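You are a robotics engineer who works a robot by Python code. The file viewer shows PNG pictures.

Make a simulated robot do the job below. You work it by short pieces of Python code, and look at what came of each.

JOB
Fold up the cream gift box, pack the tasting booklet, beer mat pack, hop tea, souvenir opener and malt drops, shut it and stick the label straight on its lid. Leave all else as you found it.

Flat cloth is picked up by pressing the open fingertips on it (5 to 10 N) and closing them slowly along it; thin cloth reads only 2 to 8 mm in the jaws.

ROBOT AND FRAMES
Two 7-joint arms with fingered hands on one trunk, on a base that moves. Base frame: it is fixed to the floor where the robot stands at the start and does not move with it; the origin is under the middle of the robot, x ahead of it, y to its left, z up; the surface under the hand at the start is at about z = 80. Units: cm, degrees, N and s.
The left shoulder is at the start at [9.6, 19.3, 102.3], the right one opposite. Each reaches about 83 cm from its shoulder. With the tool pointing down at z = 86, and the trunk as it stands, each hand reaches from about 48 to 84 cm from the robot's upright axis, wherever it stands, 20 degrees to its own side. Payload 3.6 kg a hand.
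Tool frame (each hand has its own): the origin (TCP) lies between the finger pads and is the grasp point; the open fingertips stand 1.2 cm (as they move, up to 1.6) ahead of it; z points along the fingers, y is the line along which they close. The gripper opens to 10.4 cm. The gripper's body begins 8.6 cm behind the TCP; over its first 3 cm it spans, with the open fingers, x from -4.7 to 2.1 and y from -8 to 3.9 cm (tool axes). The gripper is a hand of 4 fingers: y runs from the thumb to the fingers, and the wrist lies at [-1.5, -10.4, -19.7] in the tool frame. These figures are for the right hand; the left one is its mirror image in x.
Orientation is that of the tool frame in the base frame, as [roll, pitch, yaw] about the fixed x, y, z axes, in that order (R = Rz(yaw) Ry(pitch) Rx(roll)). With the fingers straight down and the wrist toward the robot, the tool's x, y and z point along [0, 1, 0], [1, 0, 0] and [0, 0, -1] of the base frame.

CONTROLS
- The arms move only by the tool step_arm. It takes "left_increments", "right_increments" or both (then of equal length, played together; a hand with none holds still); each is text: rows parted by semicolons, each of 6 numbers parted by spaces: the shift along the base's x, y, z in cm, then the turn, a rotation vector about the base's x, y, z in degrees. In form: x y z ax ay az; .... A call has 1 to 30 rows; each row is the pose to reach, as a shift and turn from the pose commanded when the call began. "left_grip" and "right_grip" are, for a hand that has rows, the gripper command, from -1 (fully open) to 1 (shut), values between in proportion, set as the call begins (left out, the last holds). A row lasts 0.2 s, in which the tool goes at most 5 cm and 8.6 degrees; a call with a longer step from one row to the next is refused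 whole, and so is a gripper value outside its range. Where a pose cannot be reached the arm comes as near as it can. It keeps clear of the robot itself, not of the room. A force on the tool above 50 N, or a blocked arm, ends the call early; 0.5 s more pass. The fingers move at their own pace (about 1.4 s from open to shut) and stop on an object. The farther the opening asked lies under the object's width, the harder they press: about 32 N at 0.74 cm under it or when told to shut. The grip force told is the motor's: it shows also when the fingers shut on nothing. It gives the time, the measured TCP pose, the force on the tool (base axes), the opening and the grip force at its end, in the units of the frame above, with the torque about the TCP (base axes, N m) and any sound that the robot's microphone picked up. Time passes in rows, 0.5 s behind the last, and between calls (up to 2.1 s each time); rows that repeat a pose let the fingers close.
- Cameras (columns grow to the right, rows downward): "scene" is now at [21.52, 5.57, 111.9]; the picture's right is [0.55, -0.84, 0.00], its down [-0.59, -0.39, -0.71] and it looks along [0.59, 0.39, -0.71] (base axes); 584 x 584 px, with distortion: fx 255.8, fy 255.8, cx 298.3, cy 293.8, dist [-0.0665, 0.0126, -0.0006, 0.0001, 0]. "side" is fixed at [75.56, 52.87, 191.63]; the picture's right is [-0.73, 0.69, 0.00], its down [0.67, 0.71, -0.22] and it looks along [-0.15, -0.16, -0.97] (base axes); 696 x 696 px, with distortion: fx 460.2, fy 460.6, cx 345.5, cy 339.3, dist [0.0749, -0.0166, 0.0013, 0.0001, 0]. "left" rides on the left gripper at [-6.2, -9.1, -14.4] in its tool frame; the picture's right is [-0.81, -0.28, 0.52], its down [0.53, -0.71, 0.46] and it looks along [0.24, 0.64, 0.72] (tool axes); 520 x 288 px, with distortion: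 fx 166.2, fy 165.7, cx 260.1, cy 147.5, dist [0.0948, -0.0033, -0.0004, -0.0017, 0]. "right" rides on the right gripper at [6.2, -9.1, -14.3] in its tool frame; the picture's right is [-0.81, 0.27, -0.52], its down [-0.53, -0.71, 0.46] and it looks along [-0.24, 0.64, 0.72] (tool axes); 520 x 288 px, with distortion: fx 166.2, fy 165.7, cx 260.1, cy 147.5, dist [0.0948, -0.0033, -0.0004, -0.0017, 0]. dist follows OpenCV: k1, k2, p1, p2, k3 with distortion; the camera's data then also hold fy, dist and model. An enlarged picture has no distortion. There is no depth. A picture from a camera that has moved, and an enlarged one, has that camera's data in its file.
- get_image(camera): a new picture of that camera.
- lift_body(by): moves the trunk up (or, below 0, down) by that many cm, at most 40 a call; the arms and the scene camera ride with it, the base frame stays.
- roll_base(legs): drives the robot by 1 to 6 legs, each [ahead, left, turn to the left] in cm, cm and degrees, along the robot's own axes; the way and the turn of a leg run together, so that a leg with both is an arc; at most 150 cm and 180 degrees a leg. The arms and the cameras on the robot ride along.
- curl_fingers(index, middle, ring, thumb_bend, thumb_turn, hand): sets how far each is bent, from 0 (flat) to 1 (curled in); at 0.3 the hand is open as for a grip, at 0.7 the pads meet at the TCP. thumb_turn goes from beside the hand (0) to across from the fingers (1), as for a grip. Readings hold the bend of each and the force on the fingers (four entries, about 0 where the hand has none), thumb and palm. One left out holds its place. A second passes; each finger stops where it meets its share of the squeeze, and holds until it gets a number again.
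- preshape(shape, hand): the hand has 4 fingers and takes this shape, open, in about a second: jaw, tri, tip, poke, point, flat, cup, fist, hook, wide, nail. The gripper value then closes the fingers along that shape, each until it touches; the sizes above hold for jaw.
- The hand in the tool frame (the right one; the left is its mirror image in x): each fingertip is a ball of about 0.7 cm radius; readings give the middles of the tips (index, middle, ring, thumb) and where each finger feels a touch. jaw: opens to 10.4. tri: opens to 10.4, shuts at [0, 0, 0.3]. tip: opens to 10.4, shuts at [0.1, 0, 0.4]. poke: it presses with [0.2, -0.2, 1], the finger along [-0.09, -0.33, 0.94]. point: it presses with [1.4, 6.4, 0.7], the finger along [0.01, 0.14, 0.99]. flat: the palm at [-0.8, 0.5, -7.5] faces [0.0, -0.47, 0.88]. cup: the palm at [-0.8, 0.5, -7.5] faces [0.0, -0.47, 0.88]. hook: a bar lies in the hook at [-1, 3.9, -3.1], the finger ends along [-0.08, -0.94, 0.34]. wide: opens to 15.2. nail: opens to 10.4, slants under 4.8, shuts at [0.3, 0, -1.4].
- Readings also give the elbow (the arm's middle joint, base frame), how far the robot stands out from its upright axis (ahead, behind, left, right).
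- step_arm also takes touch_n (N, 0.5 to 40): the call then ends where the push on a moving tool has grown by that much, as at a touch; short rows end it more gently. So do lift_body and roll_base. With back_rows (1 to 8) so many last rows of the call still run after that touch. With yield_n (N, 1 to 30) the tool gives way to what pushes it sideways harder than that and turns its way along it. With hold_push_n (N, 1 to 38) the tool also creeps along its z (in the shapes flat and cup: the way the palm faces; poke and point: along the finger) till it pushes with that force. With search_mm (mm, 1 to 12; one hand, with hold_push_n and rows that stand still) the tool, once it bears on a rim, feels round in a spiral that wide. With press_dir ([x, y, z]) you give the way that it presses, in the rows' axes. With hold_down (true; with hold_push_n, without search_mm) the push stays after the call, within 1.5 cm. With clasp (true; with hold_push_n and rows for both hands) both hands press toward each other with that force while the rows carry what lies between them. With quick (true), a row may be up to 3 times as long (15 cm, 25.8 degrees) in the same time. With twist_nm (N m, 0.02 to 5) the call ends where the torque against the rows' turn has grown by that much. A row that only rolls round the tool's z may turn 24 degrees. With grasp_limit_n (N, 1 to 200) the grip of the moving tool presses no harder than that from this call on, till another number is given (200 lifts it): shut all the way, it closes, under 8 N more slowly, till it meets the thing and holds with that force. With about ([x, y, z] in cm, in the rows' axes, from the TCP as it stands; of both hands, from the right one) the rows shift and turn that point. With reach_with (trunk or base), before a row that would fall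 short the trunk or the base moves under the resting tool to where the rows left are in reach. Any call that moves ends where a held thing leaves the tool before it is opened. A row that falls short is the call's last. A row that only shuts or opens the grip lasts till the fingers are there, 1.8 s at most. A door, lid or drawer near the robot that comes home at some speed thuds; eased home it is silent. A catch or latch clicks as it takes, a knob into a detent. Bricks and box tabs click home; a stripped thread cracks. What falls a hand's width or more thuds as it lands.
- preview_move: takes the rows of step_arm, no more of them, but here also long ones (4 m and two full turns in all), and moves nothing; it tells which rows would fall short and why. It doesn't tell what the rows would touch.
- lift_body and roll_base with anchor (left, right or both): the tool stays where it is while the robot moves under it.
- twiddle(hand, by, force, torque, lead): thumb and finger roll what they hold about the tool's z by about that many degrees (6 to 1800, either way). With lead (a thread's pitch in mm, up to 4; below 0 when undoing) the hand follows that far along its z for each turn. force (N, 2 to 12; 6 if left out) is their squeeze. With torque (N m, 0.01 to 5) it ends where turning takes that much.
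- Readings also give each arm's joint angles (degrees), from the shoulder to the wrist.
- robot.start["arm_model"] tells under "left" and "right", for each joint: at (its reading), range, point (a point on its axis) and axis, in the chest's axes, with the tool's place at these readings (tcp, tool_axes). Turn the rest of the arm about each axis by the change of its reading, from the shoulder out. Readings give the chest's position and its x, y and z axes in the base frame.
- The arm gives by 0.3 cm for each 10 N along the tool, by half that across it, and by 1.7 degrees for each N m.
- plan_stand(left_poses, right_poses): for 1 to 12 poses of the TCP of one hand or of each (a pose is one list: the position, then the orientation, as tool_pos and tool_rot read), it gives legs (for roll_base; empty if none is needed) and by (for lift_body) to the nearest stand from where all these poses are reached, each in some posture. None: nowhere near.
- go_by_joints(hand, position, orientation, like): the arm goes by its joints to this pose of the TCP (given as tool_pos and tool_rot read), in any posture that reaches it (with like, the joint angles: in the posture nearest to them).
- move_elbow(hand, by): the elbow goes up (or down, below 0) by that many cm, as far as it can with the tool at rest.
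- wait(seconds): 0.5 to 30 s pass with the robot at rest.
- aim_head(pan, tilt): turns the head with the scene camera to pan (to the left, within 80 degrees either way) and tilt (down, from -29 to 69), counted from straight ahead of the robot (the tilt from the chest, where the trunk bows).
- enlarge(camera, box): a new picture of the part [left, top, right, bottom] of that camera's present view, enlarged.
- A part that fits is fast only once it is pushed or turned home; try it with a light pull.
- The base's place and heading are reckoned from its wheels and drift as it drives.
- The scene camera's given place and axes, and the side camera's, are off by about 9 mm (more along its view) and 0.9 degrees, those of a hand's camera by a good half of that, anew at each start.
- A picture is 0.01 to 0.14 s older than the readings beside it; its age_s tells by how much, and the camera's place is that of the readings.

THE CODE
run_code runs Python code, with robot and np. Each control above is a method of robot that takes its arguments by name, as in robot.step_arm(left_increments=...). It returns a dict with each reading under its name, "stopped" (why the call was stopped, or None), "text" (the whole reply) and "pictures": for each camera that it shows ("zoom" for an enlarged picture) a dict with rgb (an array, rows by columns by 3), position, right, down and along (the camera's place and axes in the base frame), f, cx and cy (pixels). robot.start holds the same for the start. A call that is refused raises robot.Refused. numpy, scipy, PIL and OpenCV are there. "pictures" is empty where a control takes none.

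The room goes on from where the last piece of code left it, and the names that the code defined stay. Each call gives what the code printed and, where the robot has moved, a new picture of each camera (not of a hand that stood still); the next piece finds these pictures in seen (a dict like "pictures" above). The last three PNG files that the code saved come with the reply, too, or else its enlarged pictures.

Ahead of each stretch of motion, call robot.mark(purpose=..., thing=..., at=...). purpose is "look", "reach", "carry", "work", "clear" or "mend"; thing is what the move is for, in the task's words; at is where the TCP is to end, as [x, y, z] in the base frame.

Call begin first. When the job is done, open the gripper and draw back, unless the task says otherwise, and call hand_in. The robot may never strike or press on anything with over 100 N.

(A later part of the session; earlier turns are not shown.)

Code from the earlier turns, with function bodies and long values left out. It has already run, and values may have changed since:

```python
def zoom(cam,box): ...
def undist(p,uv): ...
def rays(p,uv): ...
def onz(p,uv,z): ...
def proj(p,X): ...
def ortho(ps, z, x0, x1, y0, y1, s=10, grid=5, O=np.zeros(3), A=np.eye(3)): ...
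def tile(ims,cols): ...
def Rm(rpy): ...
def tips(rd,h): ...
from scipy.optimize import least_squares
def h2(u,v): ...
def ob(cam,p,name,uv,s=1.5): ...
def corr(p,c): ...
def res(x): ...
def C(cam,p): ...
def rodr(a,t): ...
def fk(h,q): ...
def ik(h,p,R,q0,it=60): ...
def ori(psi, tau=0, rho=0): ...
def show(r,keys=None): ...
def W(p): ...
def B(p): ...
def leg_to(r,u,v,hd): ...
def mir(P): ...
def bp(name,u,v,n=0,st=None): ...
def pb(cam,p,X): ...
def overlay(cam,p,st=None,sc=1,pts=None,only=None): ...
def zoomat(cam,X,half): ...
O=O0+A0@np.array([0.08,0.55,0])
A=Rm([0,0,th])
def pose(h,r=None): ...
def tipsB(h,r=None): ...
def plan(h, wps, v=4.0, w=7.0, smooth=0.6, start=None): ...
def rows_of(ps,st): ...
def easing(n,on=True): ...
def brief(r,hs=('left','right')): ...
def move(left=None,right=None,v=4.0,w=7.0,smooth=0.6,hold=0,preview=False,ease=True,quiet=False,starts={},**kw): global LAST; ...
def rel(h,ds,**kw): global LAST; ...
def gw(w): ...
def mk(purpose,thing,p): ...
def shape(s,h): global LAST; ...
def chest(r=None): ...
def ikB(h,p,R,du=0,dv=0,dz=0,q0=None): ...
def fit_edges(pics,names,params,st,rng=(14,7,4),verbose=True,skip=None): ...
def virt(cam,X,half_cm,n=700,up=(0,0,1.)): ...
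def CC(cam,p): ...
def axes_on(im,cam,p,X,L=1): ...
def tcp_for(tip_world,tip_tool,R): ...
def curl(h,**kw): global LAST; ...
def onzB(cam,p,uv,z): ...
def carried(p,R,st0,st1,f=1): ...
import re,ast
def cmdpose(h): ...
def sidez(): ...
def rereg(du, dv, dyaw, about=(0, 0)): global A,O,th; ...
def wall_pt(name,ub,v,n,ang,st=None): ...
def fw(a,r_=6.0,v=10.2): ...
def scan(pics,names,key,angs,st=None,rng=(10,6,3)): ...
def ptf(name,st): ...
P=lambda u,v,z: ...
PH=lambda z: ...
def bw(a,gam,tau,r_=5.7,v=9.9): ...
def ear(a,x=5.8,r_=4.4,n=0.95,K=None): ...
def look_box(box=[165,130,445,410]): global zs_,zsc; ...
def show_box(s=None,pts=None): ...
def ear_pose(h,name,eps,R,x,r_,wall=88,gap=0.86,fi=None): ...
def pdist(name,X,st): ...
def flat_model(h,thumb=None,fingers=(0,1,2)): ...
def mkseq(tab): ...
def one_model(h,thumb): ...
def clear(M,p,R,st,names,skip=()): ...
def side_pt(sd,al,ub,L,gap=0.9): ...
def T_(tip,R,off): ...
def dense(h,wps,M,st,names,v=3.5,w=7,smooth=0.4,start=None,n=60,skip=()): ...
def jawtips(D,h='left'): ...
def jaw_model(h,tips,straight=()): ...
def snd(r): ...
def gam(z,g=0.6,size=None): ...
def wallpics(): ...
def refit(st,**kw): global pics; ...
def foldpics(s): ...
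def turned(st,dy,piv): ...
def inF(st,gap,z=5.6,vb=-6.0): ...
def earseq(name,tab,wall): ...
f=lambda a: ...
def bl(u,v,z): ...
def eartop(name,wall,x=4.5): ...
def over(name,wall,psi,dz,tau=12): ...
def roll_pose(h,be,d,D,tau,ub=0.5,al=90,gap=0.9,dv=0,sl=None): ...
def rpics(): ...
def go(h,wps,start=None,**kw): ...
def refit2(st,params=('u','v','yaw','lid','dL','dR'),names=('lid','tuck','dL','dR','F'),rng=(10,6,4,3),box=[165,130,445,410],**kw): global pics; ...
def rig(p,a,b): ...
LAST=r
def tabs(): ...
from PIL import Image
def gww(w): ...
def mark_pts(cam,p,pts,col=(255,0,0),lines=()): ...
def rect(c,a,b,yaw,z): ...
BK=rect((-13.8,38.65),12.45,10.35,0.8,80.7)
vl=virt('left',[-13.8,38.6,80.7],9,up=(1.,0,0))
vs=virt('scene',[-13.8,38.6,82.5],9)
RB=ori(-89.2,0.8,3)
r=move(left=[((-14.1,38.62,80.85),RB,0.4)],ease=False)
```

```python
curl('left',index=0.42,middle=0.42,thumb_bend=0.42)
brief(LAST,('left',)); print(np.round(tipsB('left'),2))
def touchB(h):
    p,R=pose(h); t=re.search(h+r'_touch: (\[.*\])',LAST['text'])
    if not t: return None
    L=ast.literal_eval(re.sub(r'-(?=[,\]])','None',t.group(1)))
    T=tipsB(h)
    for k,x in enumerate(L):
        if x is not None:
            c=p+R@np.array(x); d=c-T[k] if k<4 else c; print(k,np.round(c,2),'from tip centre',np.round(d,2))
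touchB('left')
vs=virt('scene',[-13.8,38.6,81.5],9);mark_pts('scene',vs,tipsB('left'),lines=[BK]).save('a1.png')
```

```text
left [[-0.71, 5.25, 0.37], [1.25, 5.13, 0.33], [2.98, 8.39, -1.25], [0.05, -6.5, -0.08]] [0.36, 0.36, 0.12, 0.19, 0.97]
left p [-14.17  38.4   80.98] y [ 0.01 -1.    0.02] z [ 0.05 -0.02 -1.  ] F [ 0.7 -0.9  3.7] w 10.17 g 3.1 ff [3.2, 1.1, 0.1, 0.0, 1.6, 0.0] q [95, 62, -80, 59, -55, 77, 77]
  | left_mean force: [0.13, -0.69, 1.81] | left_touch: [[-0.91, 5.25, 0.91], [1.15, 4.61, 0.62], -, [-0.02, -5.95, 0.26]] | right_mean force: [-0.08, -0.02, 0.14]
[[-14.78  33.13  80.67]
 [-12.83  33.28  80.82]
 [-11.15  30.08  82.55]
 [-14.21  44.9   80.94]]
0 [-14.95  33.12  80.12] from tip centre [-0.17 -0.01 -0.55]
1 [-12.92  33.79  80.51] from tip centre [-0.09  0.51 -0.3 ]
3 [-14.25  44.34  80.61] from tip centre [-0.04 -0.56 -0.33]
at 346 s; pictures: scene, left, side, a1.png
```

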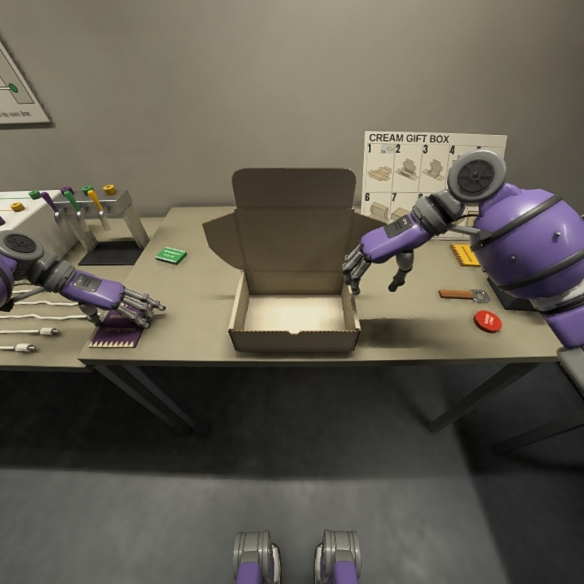

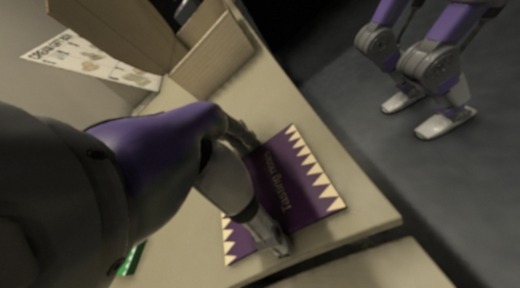

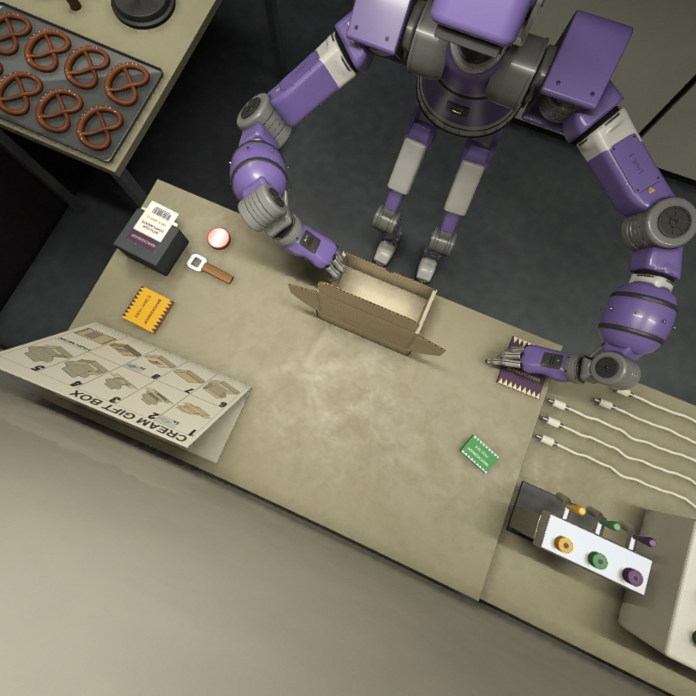

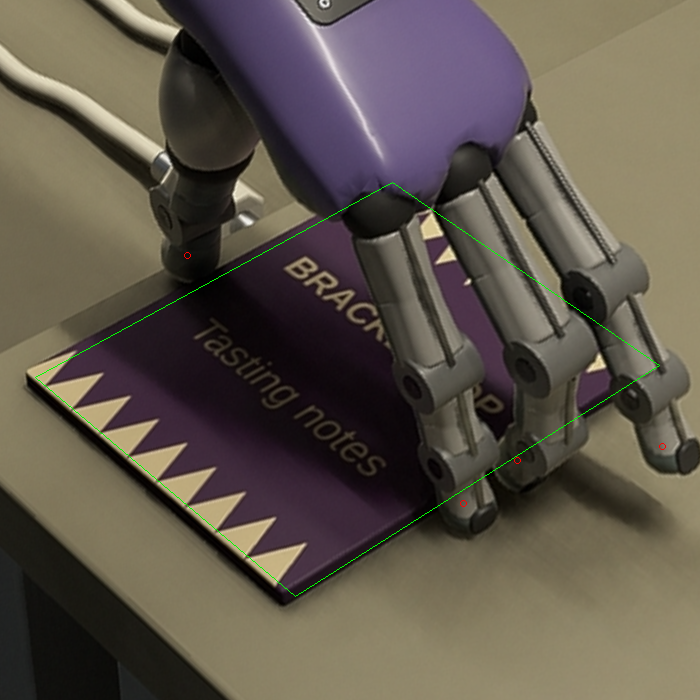

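```python
F=np.array(LAST['left_fingertips'])[[0,1,3]]
so=least_squares(lambda x:(F@ori(-89.2,x[0],x[1]).T)[:,2]+x[2]-[80.66,80.68,80.66],[0,0,81]);print(so.x)
RB=ori(-89.2,so.x[0],so.x[1]); p=pose('left')[0]
r=move(left=[((p[0],p[1],so.x[2]-0.04),RB,1)],hold=2,ease=False)
print(np.round(tipsB('left'),2));touchB('left')
curl('left',index=0.55,middle=0.55,thumb_bend=0.55)
brief(LAST,('left',)); print(np.round(tipsB('left'),2));touchB('left')
```

```text
[ 2.16406313 -0.45132722 80.82589258]
left p [-14.    38.5   80.89] y [ 0.02 -1.    0.03] z [-0.01 -0.03 -1.  ] F [1.3 1.1 6.2] w 10.08 g 7.0 ff [2.8, 4.6, 0.0, 0.0, 5.8, 0.1] q [96, 58, -80, 53, -55, 81, 77]
right p [-14.96 -15.32  92.92] y [-0.01  1.    0.  ] z [-0.  0. -1.] F [-0.4 -0.6  0.5] w 5.35 g 0.1 ff [0.1, 0.0, 0.0, 0.0, 0.0, 0.1] q [80, 40, -35, 95, 91, -93, -48]
  | left_mean force: [0.27, 0.36, 5.82] | left_touch: [[-0.65, 4.67, 0.59], [1.04, 4.9, 0.67], -, [-0.15, -5.86, 0.08]] | right_mean force: [-0.37, 0.29, 0.11] | left joints allow a turn about the tool's z of: [270.0, -60.0]
[[-14.6   33.39  80.64]
 [-12.69  33.41  80.81]
 [-10.88  30.2   82.37]
 [-14.21  44.91  80.85]]
0 [-14.58  33.81  80.44] from tip centre [ 0.02  0.41 -0.19]
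1 [-12.89  33.6   80.36] from tip centre [-0.2   0.19 -0.45]
3 [-14.25  44.35  80.64] from tip centre [-0.04 -0.56 -0.21]
left [[-0.64, 5.1, 0.54], [1.17, 5.05, 0.3], [2.98, 8.39, -1.25], [-0.12, -6.37, 0.03]] [0.35, 0.37, 0.12, 0.38, 0.97]
left p [-14.    38.5   80.92] y [ 0.02 -1.    0.03] z [-0.01 -0.03 -1.  ] F [-0.2  0.6  8.2] w 10.07 g 6.9 ff [2.7, 4.7, 0.0, 0.0, 7.3, 0.0] q [96, 58, -80, 53, -55, 81, 77]
  | left_mean force: [0.27, 0.36, 7.03] | left_touch: [[-0.63, 4.67, 0.56], [1.0, 4.79, 0.62], -, [-0.06, -5.98, 0.23]] | right_mean force: [0.0, -0.4, -0.43]
[[-14.56  33.38  80.53]
 [-12.75  33.46  80.75]
 [-10.88  30.2   82.38]
 [-14.23  44.86  80.71]]
0 [-14.56  33.81  80.5 ] from tip centre [ 0.    0.43 -0.03]
1 [-12.93  33.71  80.43] from tip centre [-0.18  0.25 -0.33]
3 [-14.16  44.47  80.52] from tip centre [ 0.07 -0.39 -0.19]
at 348 s; pictures: scene, left, side
```

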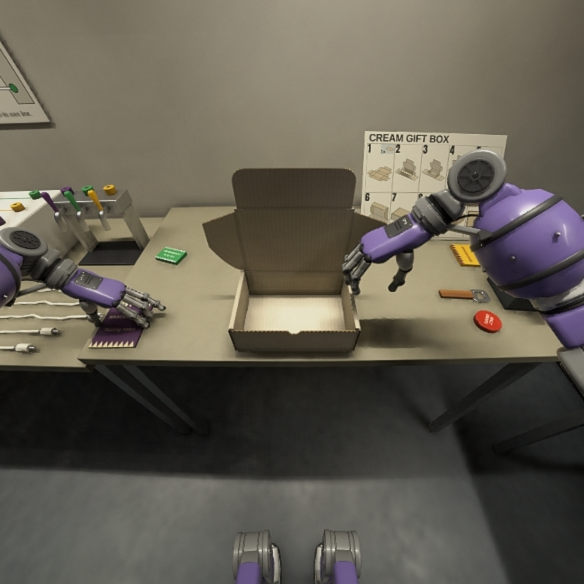

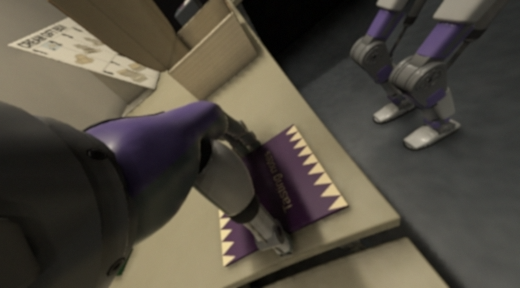

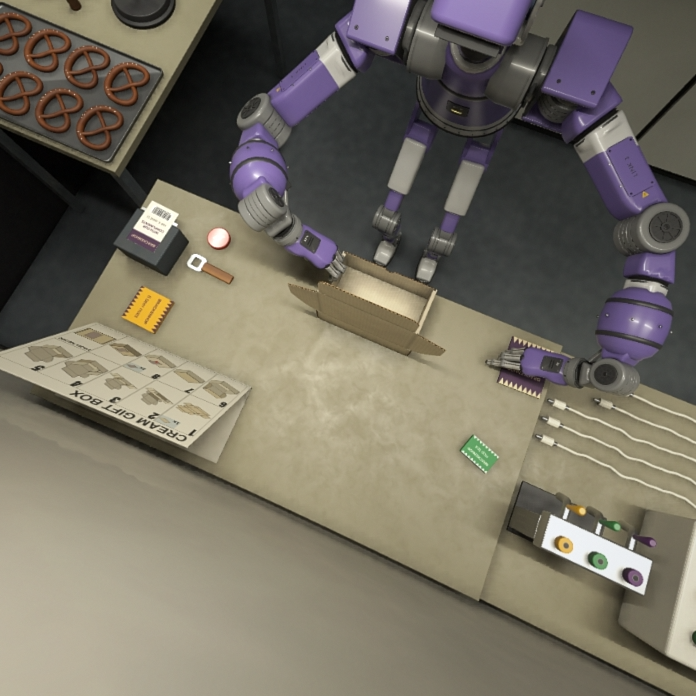

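```python
mk('carry','tasting booklet',bl(0.6,3,81.3))
p,R=pose('left')
r=move(left=[(p+[0,0,0.6],R,0.3),(p+[0,0,2.2],R,0.8)],ease=False,smooth=0)
print(np.round(tipsB('left'),2));touchB('left')
vs=virt('scene',[-13.8,38.6,82.5],9);mark_pts('scene',vs,tipsB('left'),lines=[rect((-13.8,39.15),12.45,10.35,0.8,82.8)]).save('a1.png')
vl=virt('left',[-13.8,38.6,82.7],9,up=(1.,0,0));mark_pts('left',vl,tipsB('left'),lines=[rect((-13.8,39.15),12.45,10.35,0.8,82.8)]).save('a2.png')
```

```text
STOPPED: stopped in row 4 (left hand): the held thing left the tool; the commanded pose is now the measured one
left p [-13.81  38.72  81.95] y [ 0.02 -1.    0.03] z [-0.01 -0.03 -1.  ] F [0.7 0.7 0.2] w 8.29 g 0.1 ff [0.0, 0.0, 0.0, 0.0, 0.0, 0.0] q [98, 59, -80, 54, -55, 83, 78]
right p [-14.9  -15.31  92.9 ] y [-0.01  1.    0.  ] z [-0.01  0.   -1.  ] F [-0.7  0.4 -0.2] w 5.35 g 0.0 ff [0.0, 0.0, 0.0, 0.1, 0.0, 0.0] q [80, 40, -35, 95, 91, -93, -48]
  | left joints allow a turn about the tool's z of: [280.0, -60.0] | stopped in row 4 (left hand): the held thing left the tool; the commanded pose is now the measured one
[[-14.3   33.97  81.59]
 [-12.68  34.25  81.76]
 [-10.68  30.42  83.42]
 [-14.09  43.79  81.38]]
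at 349 s; pictures: scene, left, side, a1.png, a2.png
```

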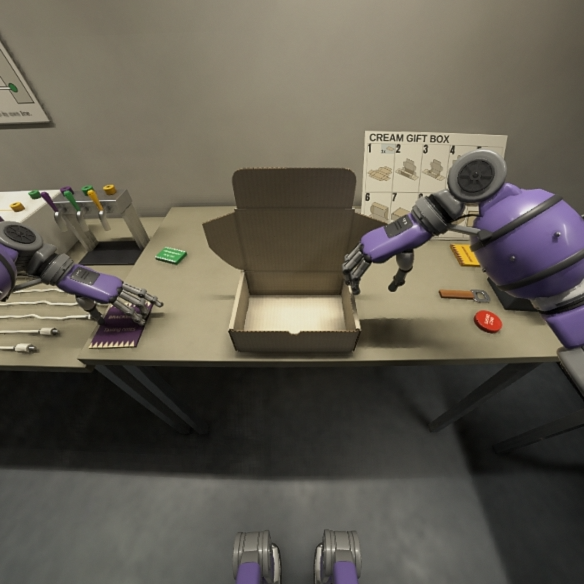

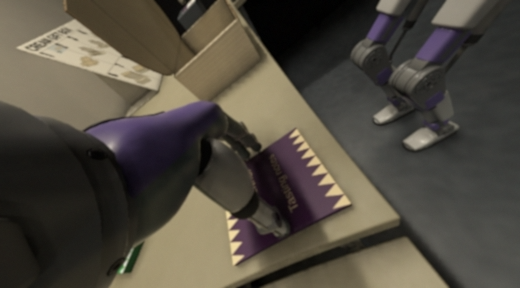

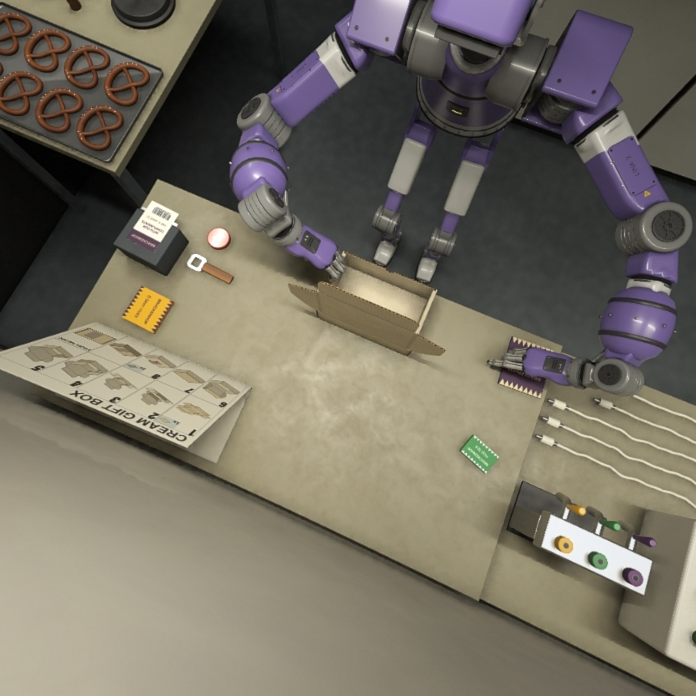

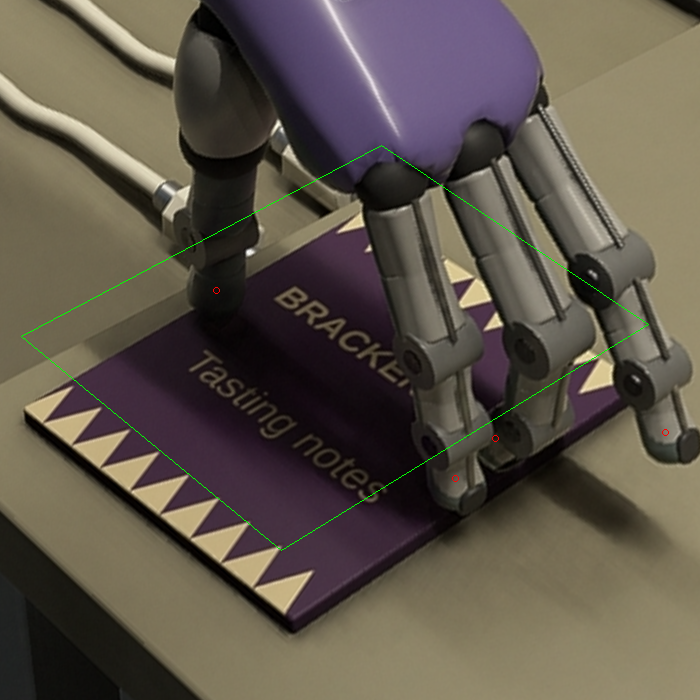

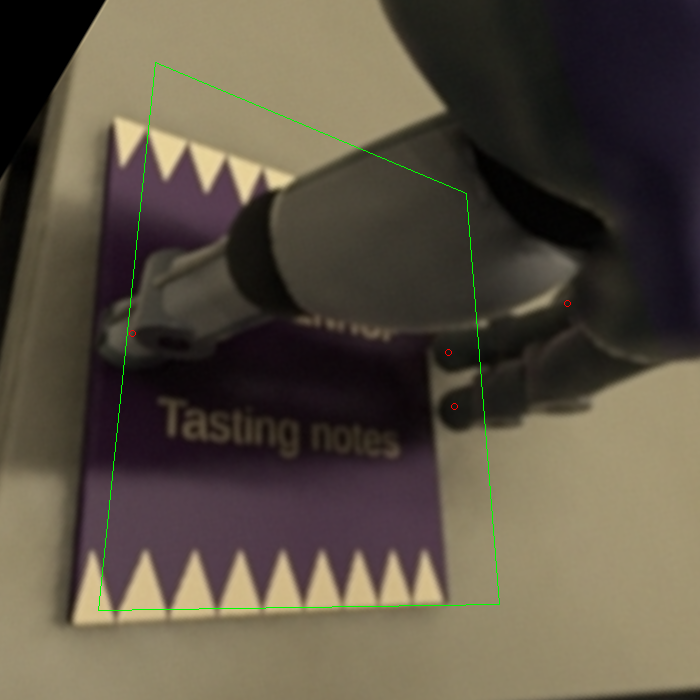

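```python
vs=virt('scene',[-17,38.6,80.1],13); vd=virt('side',[-17,38.6,80.1],13,up=(1.,0,0)); vl=virt('left',[-18,40,80.1],13,up=(1.,0,0))
ims=[ortho([CC(c,p)],80.05,-27,-6,28,49,s=24,grid=1,O=O,A=A) for c,p in (('side',vd),('scene',vs),('left',vl))]
tile(ims,3).save('a1.png') if hasattr(tile(ims,3),'save') else None
vs=virt('scene',[-22.6,42,79.5],6);Image.fromarray(gam(vs['rgb']) if False else vs['rgb']).save('a2.png')
```

```text
at 349 s; pictures: a1.png, a2.png
```

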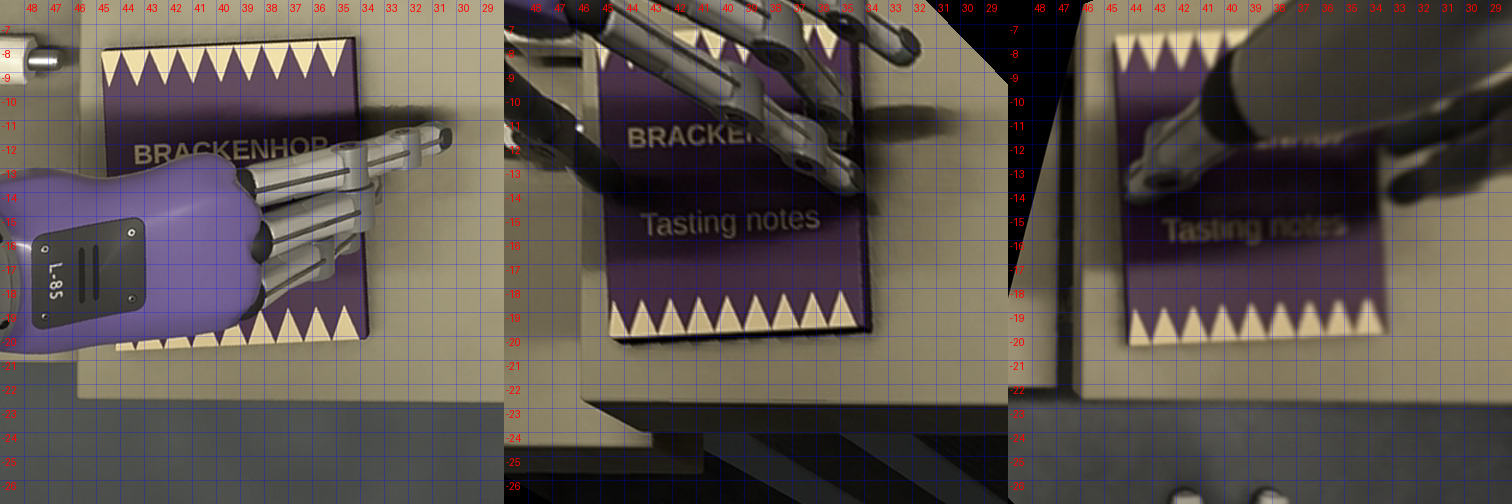

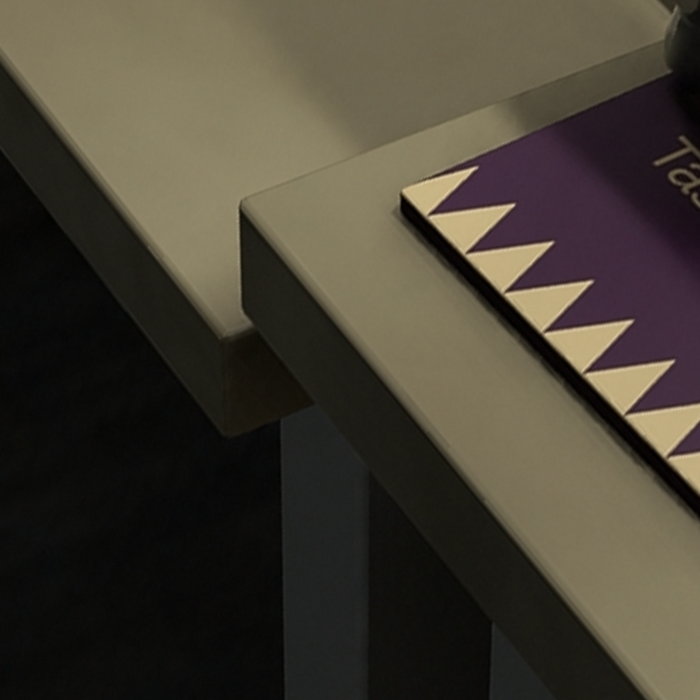

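```python
mk('mend','tasting booklet',[-6.0,39.7,81.2])
R1=ori(-83,0,7)
r=move(left=[((-11.5,39.2,82.7),ori(-87,1,3)),((-6.6,39.7,82.6),R1),((-5.9,39.7,81.7),R1,1.0)],left_grip=gww(5.6),smooth=0.3)
print(r['left_fingertips']);print(np.round(tipsB('left'),2))
```

```text
left p [-6.14 39.33 81.82] y [ 0.12 -0.99 -0.  ] z [ 0.12  0.02 -0.99] F [1.1 0.2 0. ] w 5.49 g 0.0 ff [0.0, 0.1, 0.0, 0.0, 0.0, 0.0] q [101, 45, -78, 29, -58, 81, 71]
right p [-14.93 -15.3   92.92] y [-0.01  1.    0.  ] z [-0.  0. -1.] F [-0.1  0.   0.4] w 5.35 g 0.1 ff [0.0, 0.0, 0.0, 0.0, 0.0, 0.0] q [80, 40, -35, 95, 91, -93, -48]
  | left joints allow a turn about the tool's z of: [0.0, -60.0]
[[-0.61, 3.46, 0.45], [1.11, 3.43, 0.41], [2.73, 3.67, 0.04], [-0.05, -3.56, 0.29]]
[[-6.28 35.83 81.29]
 [-4.59 36.06 81.54]
 [-3.01 36.01 82.1 ]
 [-6.58 42.86 81.54]]
at 350 s; pictures: scene, left, side
```

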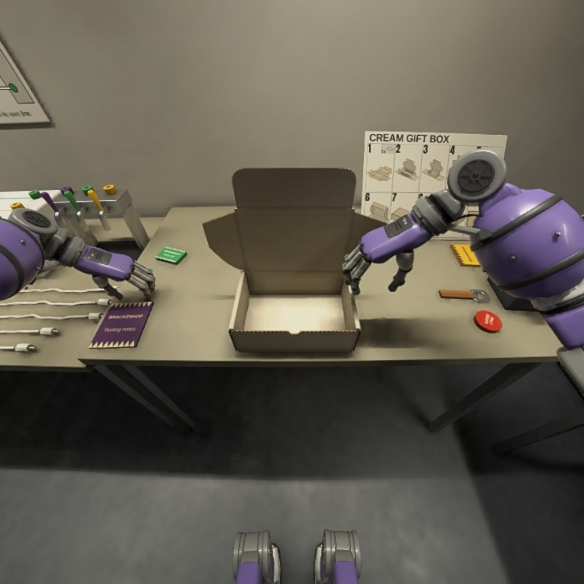

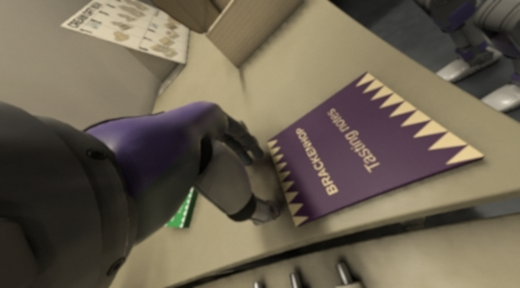

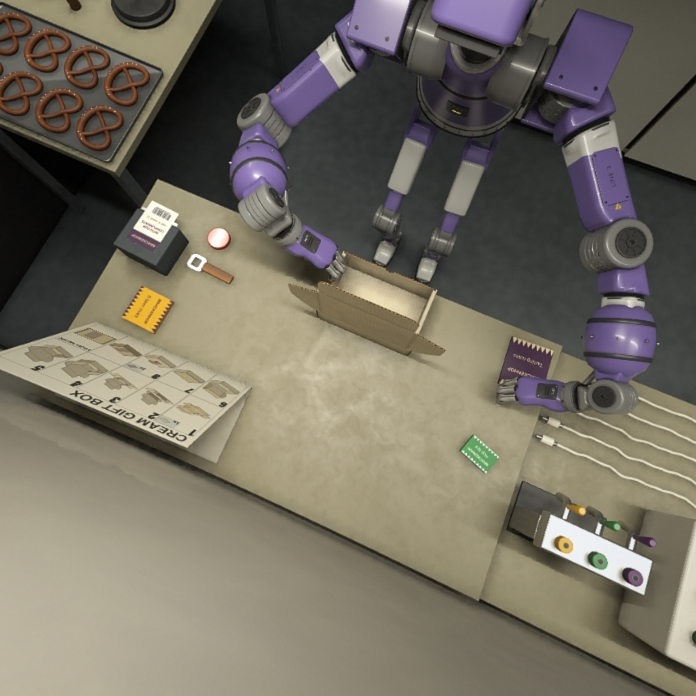

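```python
F=np.array([[-0.61,3.46,0.45],[-0.05,-3.56,0.32]]);mid=F.mean(0)
def P_(c,psi):
    R=ori(psi,1.6,7); p=np.r_[c,0]-R@mid; p[2]=80.76-(R@F[0])[2]; return p,R
wps=[(*P_((-6.7,39.6),-83),0.6),(*P_((-9.5,39.2),-91),1.2),(*P_((-12.5,38.6),-97.4),1.2),(*P_((-14.1,38.25),-97.4),0.8)]
r=move(left=wps,smooth=0.2)
print(np.round(tipsB('left'),2))
vs=virt('scene',[-20,38.6,80.1],13); vd=virt('side',[-20,38.6,80.1],13,up=(1.,0,0)); vl=virt('left',[-20,40,80.1],11,up=(1.,0,0))
ims=[ortho([CC(c,p)],80.6,-31,-10,28,49,s=24,grid=1,O=O,A=A) for c,p in (('side',vd),('scene',vs),('left',vl))]
tile(ims,3).save('a1.png')
```

```text
left p [-13.69  38.34  81.32] y [-0.13 -0.99  0.03] z [ 0.11 -0.04 -0.99] F [ 0.3 -0.9  1.1] w 5.27 g 0.0 ff [0.2, 0.0, 0.0, 0.0, 0.4, 0.0] q [95, 60, -77, 56, -56, 81, 68]
right p [-14.93 -15.33  92.9 ] y [-0.01  1.    0.  ] z [-0.01  0.   -1.  ] F [0.1 0.4 0.5] w 5.35 g 0.0 ff [0.0, 0.0, 0.0, 0.0, 0.1, 0.0] q [80, 40, -35, 95, 91, -93, -48]
  | left_touch: [-, -, -, [-0.5, -3.72, 0.86]] | left joints allow a turn about the tool's z of: [270.0, -70.0]
[[-14.63  35.17  80.98]
 [-12.92  34.85  81.14]
 [-11.5   34.41  81.63]
 [-13.17  41.74  80.92]]
at 353 s; pictures: scene, left, side, a1.png
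```

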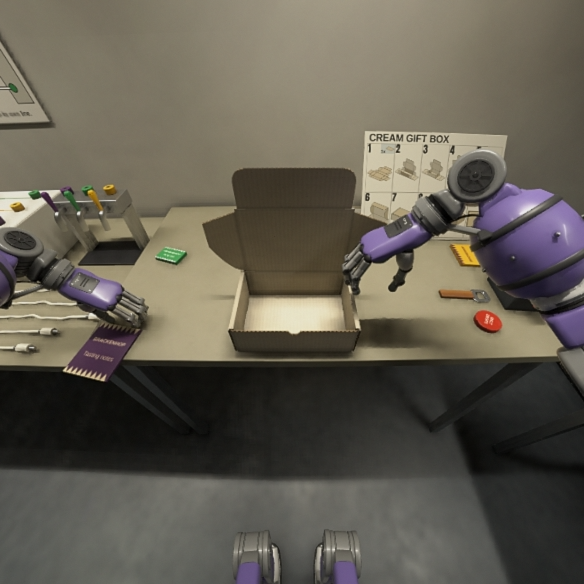

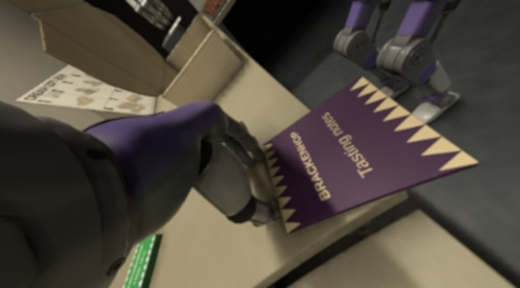

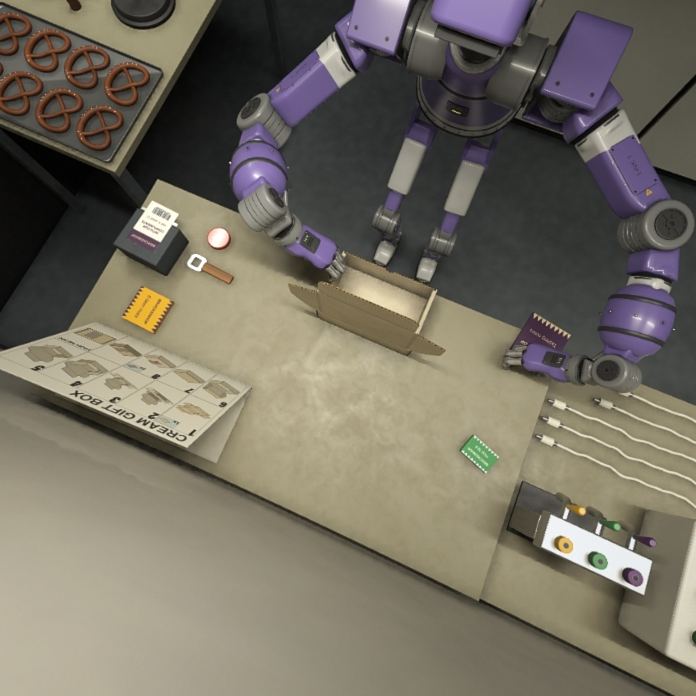

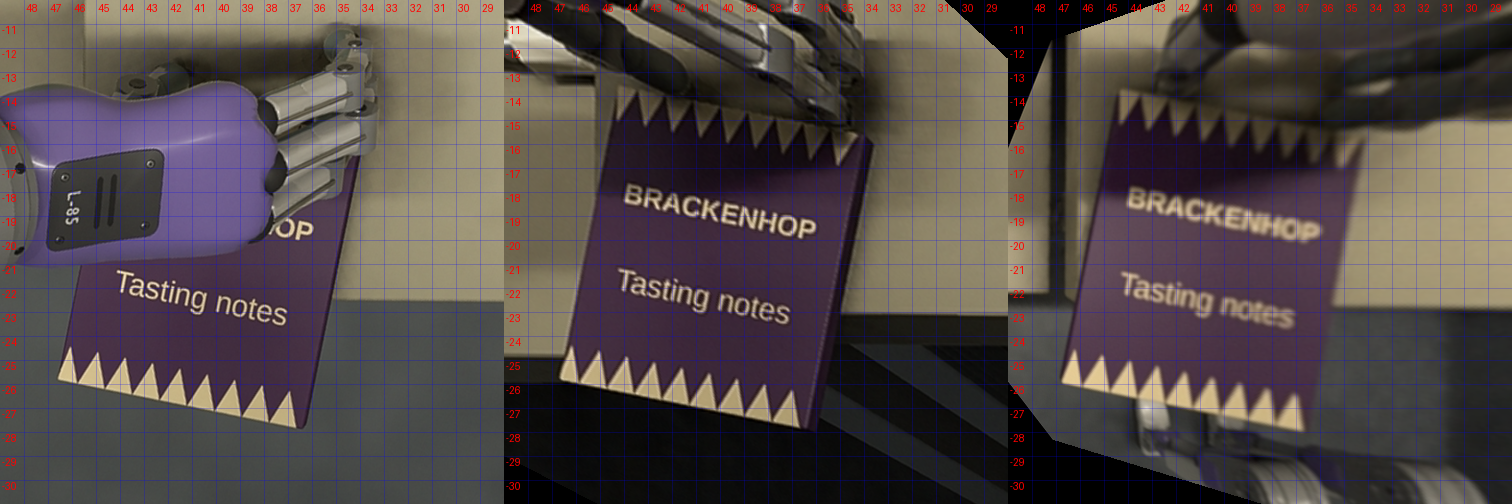

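```python
mk('reach','tasting booklet',[-25.05,41.26,80.4])
RB=ori(-101.3,0,-5)
r=move(left=[((-13.6,38.35,82.5),ori(-97.6,1.4,6),1.2),((-19,39.9,83.2),ori(-99.5,0.5,0)),((-25.05,41.26,82.6),RB),((-25.05,41.26,81.6),RB,1)],left_grip=gww(11.7),smooth=0.3)
print(np.round(tipsB('left'),2))
BK=rect((-20.74,40.4),12.45,10.35,-11.3,80.6)
vs=virt('scene',[-23,41,81],9);mark_pts('scene',vs,tipsB('left'),lines=[BK]).save('a1.png')
vl=virt('left',[-23,41,80.7],9,up=(1.,0,0));mark_pts('left',vl,tipsB('left'),lines=[BK]).save('a2.png')
Rb=Rm([0,0,-11.3]);print(np.round((tipsB('left')-[-20.74,40.4,80.32])@Rb,2))
```

```text
left p [-24.89  41.37  81.45] y [-0.2  -0.98 -0.  ] z [-0.08  0.02 -1.  ] F [-0.4  0.3 -0.5] w 11.83 g 0.0 ff [0.0, 0.0, 0.0, 0.0, 0.0, 0.0] q [91, 74, -79, 74, -58, 86, 73]
right p [-14.92 -15.31  92.9 ] y [-0.01  1.    0.  ] z [-0.01  0.   -1.  ] F [0.1 0.8 0. ] w 5.35 g 0.1 ff [0.0, 0.0, 0.0, 0.0, 0.1, 0.0] q [80, 40, -35, 95, 91, -93, -48]
  | left joints allow a turn about the tool's z of: [270.0, -80.0]
[[-26.76  35.08  81.6 ]
 [-25.06  34.69  81.34]
 [-23.42  34.38  81.6 ]
 [-23.62  47.85  81.66]]
[[-4.86 -6.4   1.28]
 [-3.12 -6.45  1.02]
 [-1.44 -6.43  1.28]
 [-4.28  6.74  1.34]]
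at 355 s; pictures: scene, left, side, a1.png, a2.png
```

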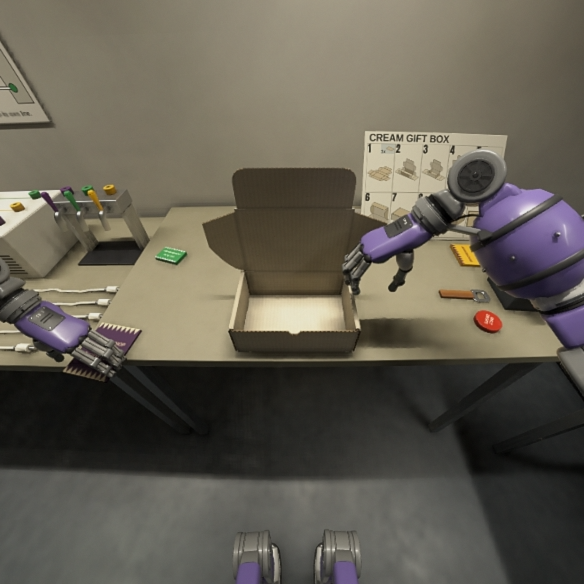

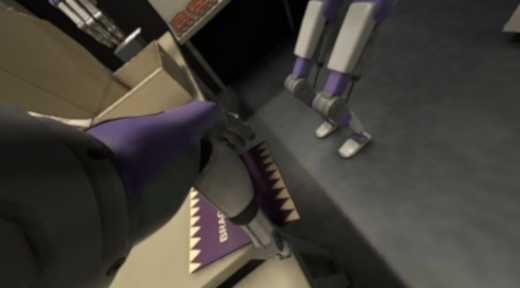

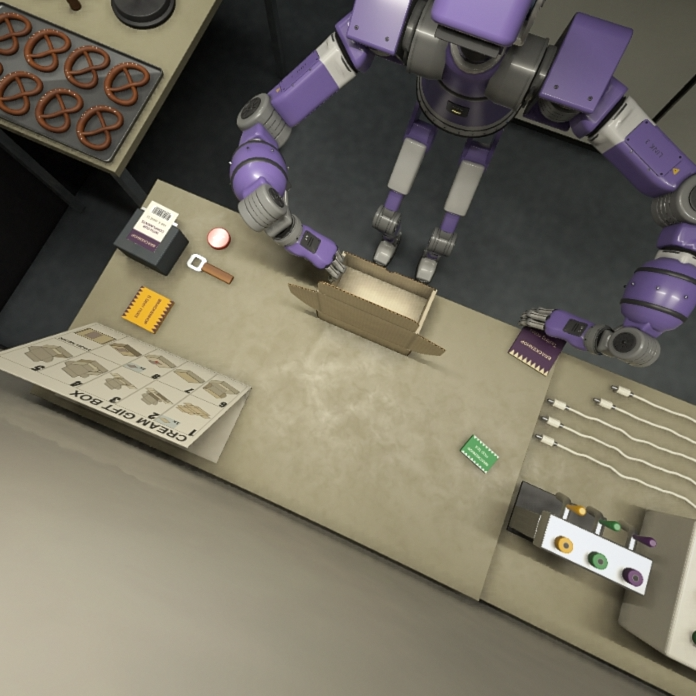

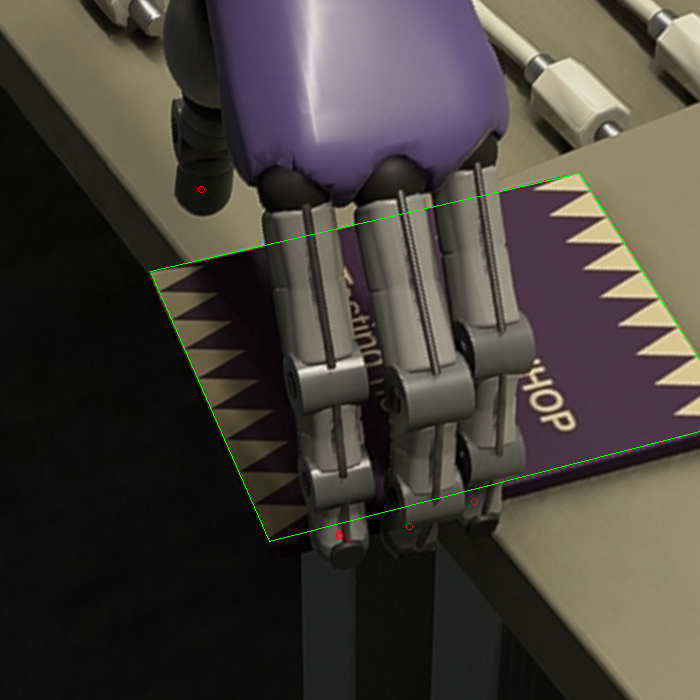

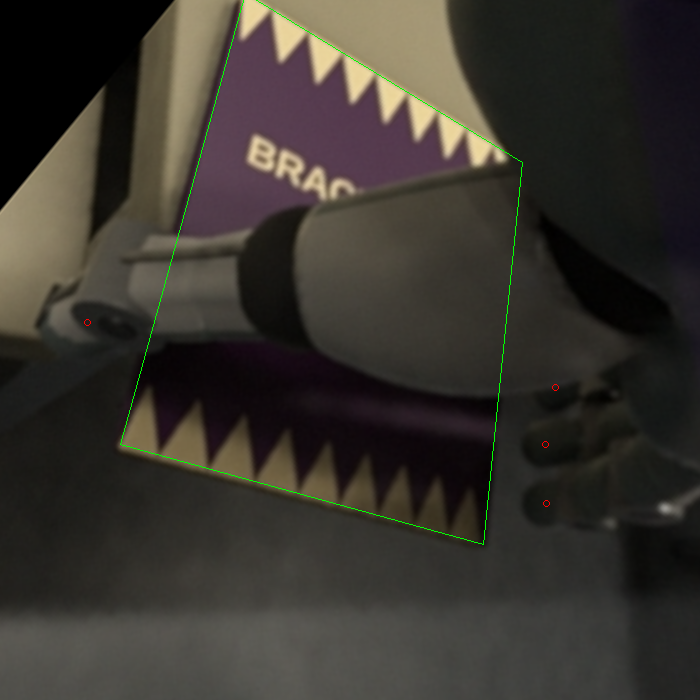

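```python
r=move(left=[((-25.08,41.24,80.42),RB,0.5)],left_grip=gww(11.2),ease=False)
print(np.round((tipsB('left')-[-20.74,40.4,80.32])@Rb,2))
p=pose('left')[0]
r=move(left=[((-25.08,41.24,80.42),RB,1)],left_grip=gww(8.5),grasp_limit_n=14,hold=4,ease=False)
print(np.round((tipsB('left')-[-20.74,40.4,80.32])@Rb,2));touchB('left')
vs=virt('scene',[-23,41,81],9);mark_pts('scene',vs,tipsB('left'),lines=[BK]).save('a1.png')
vl=virt('left',[-23,41,80.7],9,up=(1.,0,0));mark_pts('left',vl,tipsB('left'),lines=[BK]).save('a2.png')
```

```text
left p [-25.32  41.33  80.53] y [-0.2  -0.98 -0.  ] z [-0.08  0.02 -1.  ] F [ 0.3  0.6 -0.3] w 11.41 g 6.8 ff [1.1, 0.0, 0.1, 0.1, 1.2, 0.0] q [90, 74, -79, 74, -58, 84, 73]
right p [-14.92 -15.32  92.9 ] y [-0.01  1.    0.  ] z [-0.  0. -1.] F [-0.5 -0.4  0.2] w 5.35 g 0.0 ff [0.1, 0.1, 0.0, 0.0, 0.0, 0.0] q [80, 40, -35, 95, 91, -93, -48]
  | left_touch: [[-0.62, 5.32, -0.18], -, -, [0.03, -5.14, -0.11]] | left joints allow a turn about the tool's z of: [270.0, -70.0]
[[-5.27 -5.93  0.18]
 [-3.57 -6.17 -0.07]
 [-1.87 -6.33  0.17]
 [-4.62  5.8   0.15]]
left p [-25.07  41.01  80.45] y [-0.19 -0.98  0.  ] z [-0.09  0.01 -1.  ] F [-1.7  0.1  1.6] w 9.69 g 14.7 ff [8.8, 4.0, 1.1, 0.0, 14.8, 0.0] q [90, 73, -79, 73, -58, 85, 73]
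right p [-14.95 -15.34  92.91] y [-0.01  1.    0.  ] z [-0.  0. -1.] F [0.2 0.5 0.5] w 5.35 g 0.0 ff [0.1, 0.1, 0.0, 0.0, 0.1, 0.0] q [80, 40, -35, 95, 91, -93, -48]
  | left_mean force: [-1.19, -0.69, 2.52] | left_touch: [[-0.56, 5.28, 0.43], [1.09, 5.25, 0.43], [2.79, 5.21, -0.02], [-0.07, -5.14, -0.1]] | right_mean force: [0.35, 0.23, 0.13] | left joints allow a turn about the tool's z of: [270.0, -70.0]
[[-5.01 -6.05 -0.08]
 [-3.31 -6.08 -0.3 ]
 [-1.6  -6.09 -0.1 ]
 [-4.53  5.55 -0.11]]
0 [-26.68  35.94  80.09] from tip centre [ 0.16  0.49 -0.15]
1 [-25.06  35.65  79.94] from tip centre [ 0.12  0.57 -0.07]
2 [-23.35  35.36  80.24] from tip centre [0.15 0.61 0.02]
3 [-24.13  46.06  80.54] from tip centre [-0.04 -0.66  0.33]
at 357 s; pictures: scene, left, side, a1.png, a2.png
```

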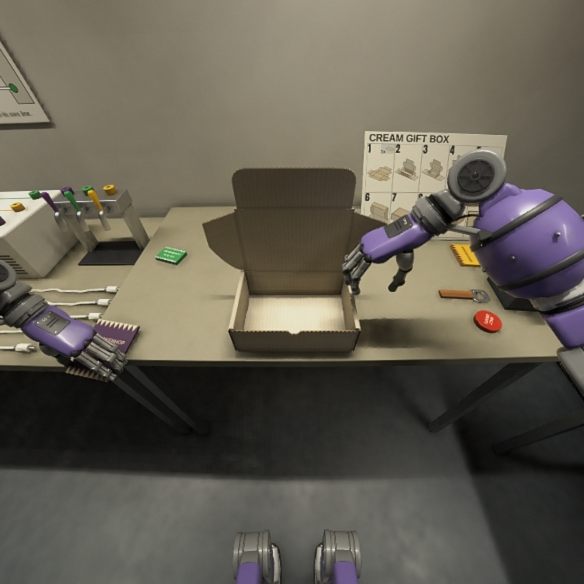

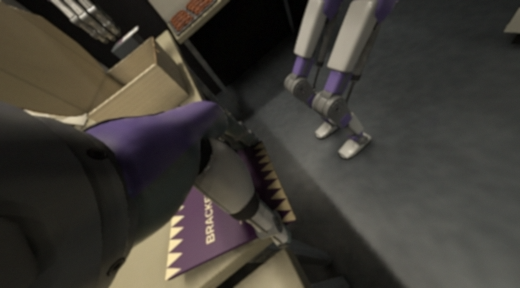

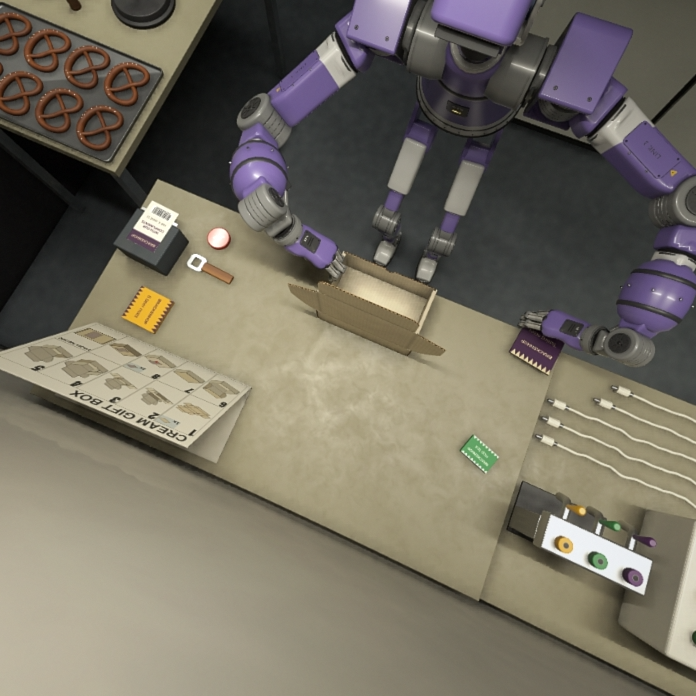

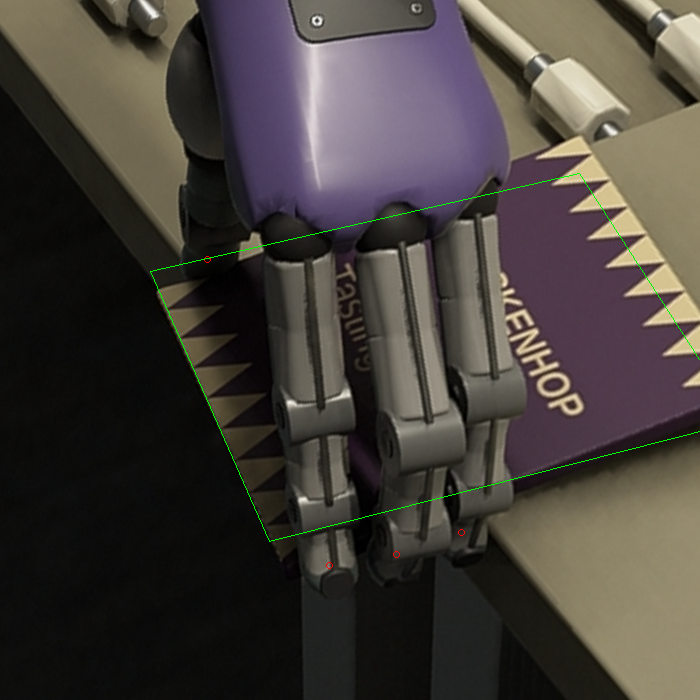

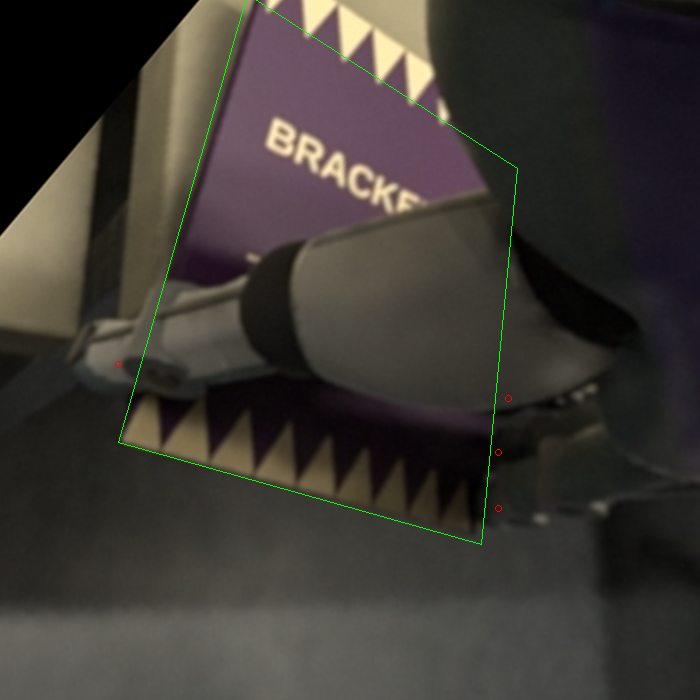

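```python
mk('carry','tasting booklet',bl(-3.6,3,81.8))
p,R=pose('left')
r=move(left=[(p+[0,0,0.6],R,0.3),(p+[0.3,0,1.6],R,0.6),(p+[4.5,-1.5,3.0],Rm([0,0,4])@R,1.5)],ease=False,smooth=0.3)
print(np.round(tipsB('left'),2));touchB('left')
p=pose('left')[0]
vs=virt('scene',p+[3,0,0],10);mark_pts('scene',vs,tipsB('left')).save('a1.png')
vl=virt('left',p+[3,0,0],10,up=(1.,0,0));mark_pts('left',vl,tipsB('left')).save('a2.png')
```

```text
left p [-20.57  39.7   83.42] y [-0.13 -0.99  0.01] z [-0.09  0.   -1.  ] F [ 0.6  0.4 -0.7] w 9.67 g 14.1 ff [9.3, 3.8, 1.6, 0.0, 14.4, 0.1] q [98, 68, -81, 68, -57, 88, 79]
right p [-14.91 -15.31  92.92] y [-0.01  1.    0.  ] z [-0.  0. -1.] F [-0.  -0.8 -0.6] w 5.35 g 0.0 ff [0.1, 0.0, 0.1, 0.0, 0.0, 0.0] q [81, 40, -35, 95, 91, -94, -48]
  | left_touch: [[-0.6, 5.16, 0.42], [1.04, 5.12, 0.32], [2.78, 5.22, 0.11], [0.0, -5.25, 0.06]] | left joints allow a turn about the tool's z of: [270.0, -70.0]
[[-21.87  34.03  83.27]
 [-20.28  33.9   82.95]
 [-18.54  33.57  83.1 ]
 [-19.83  45.46  83.21]]
0 [-21.86  34.66  83.1 ] from tip centre [ 0.02  0.62 -0.17]
1 [-20.22  34.49  83.06] from tip centre [0.06 0.59 0.11]
2 [-18.5   34.16  83.12] from tip centre [0.05 0.59 0.02]
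3 [-19.9   44.9   83.31] from tip centre [-0.07 -0.55  0.11]
at 359 s; pictures: scene, left, side, a1.png, a2.png
```

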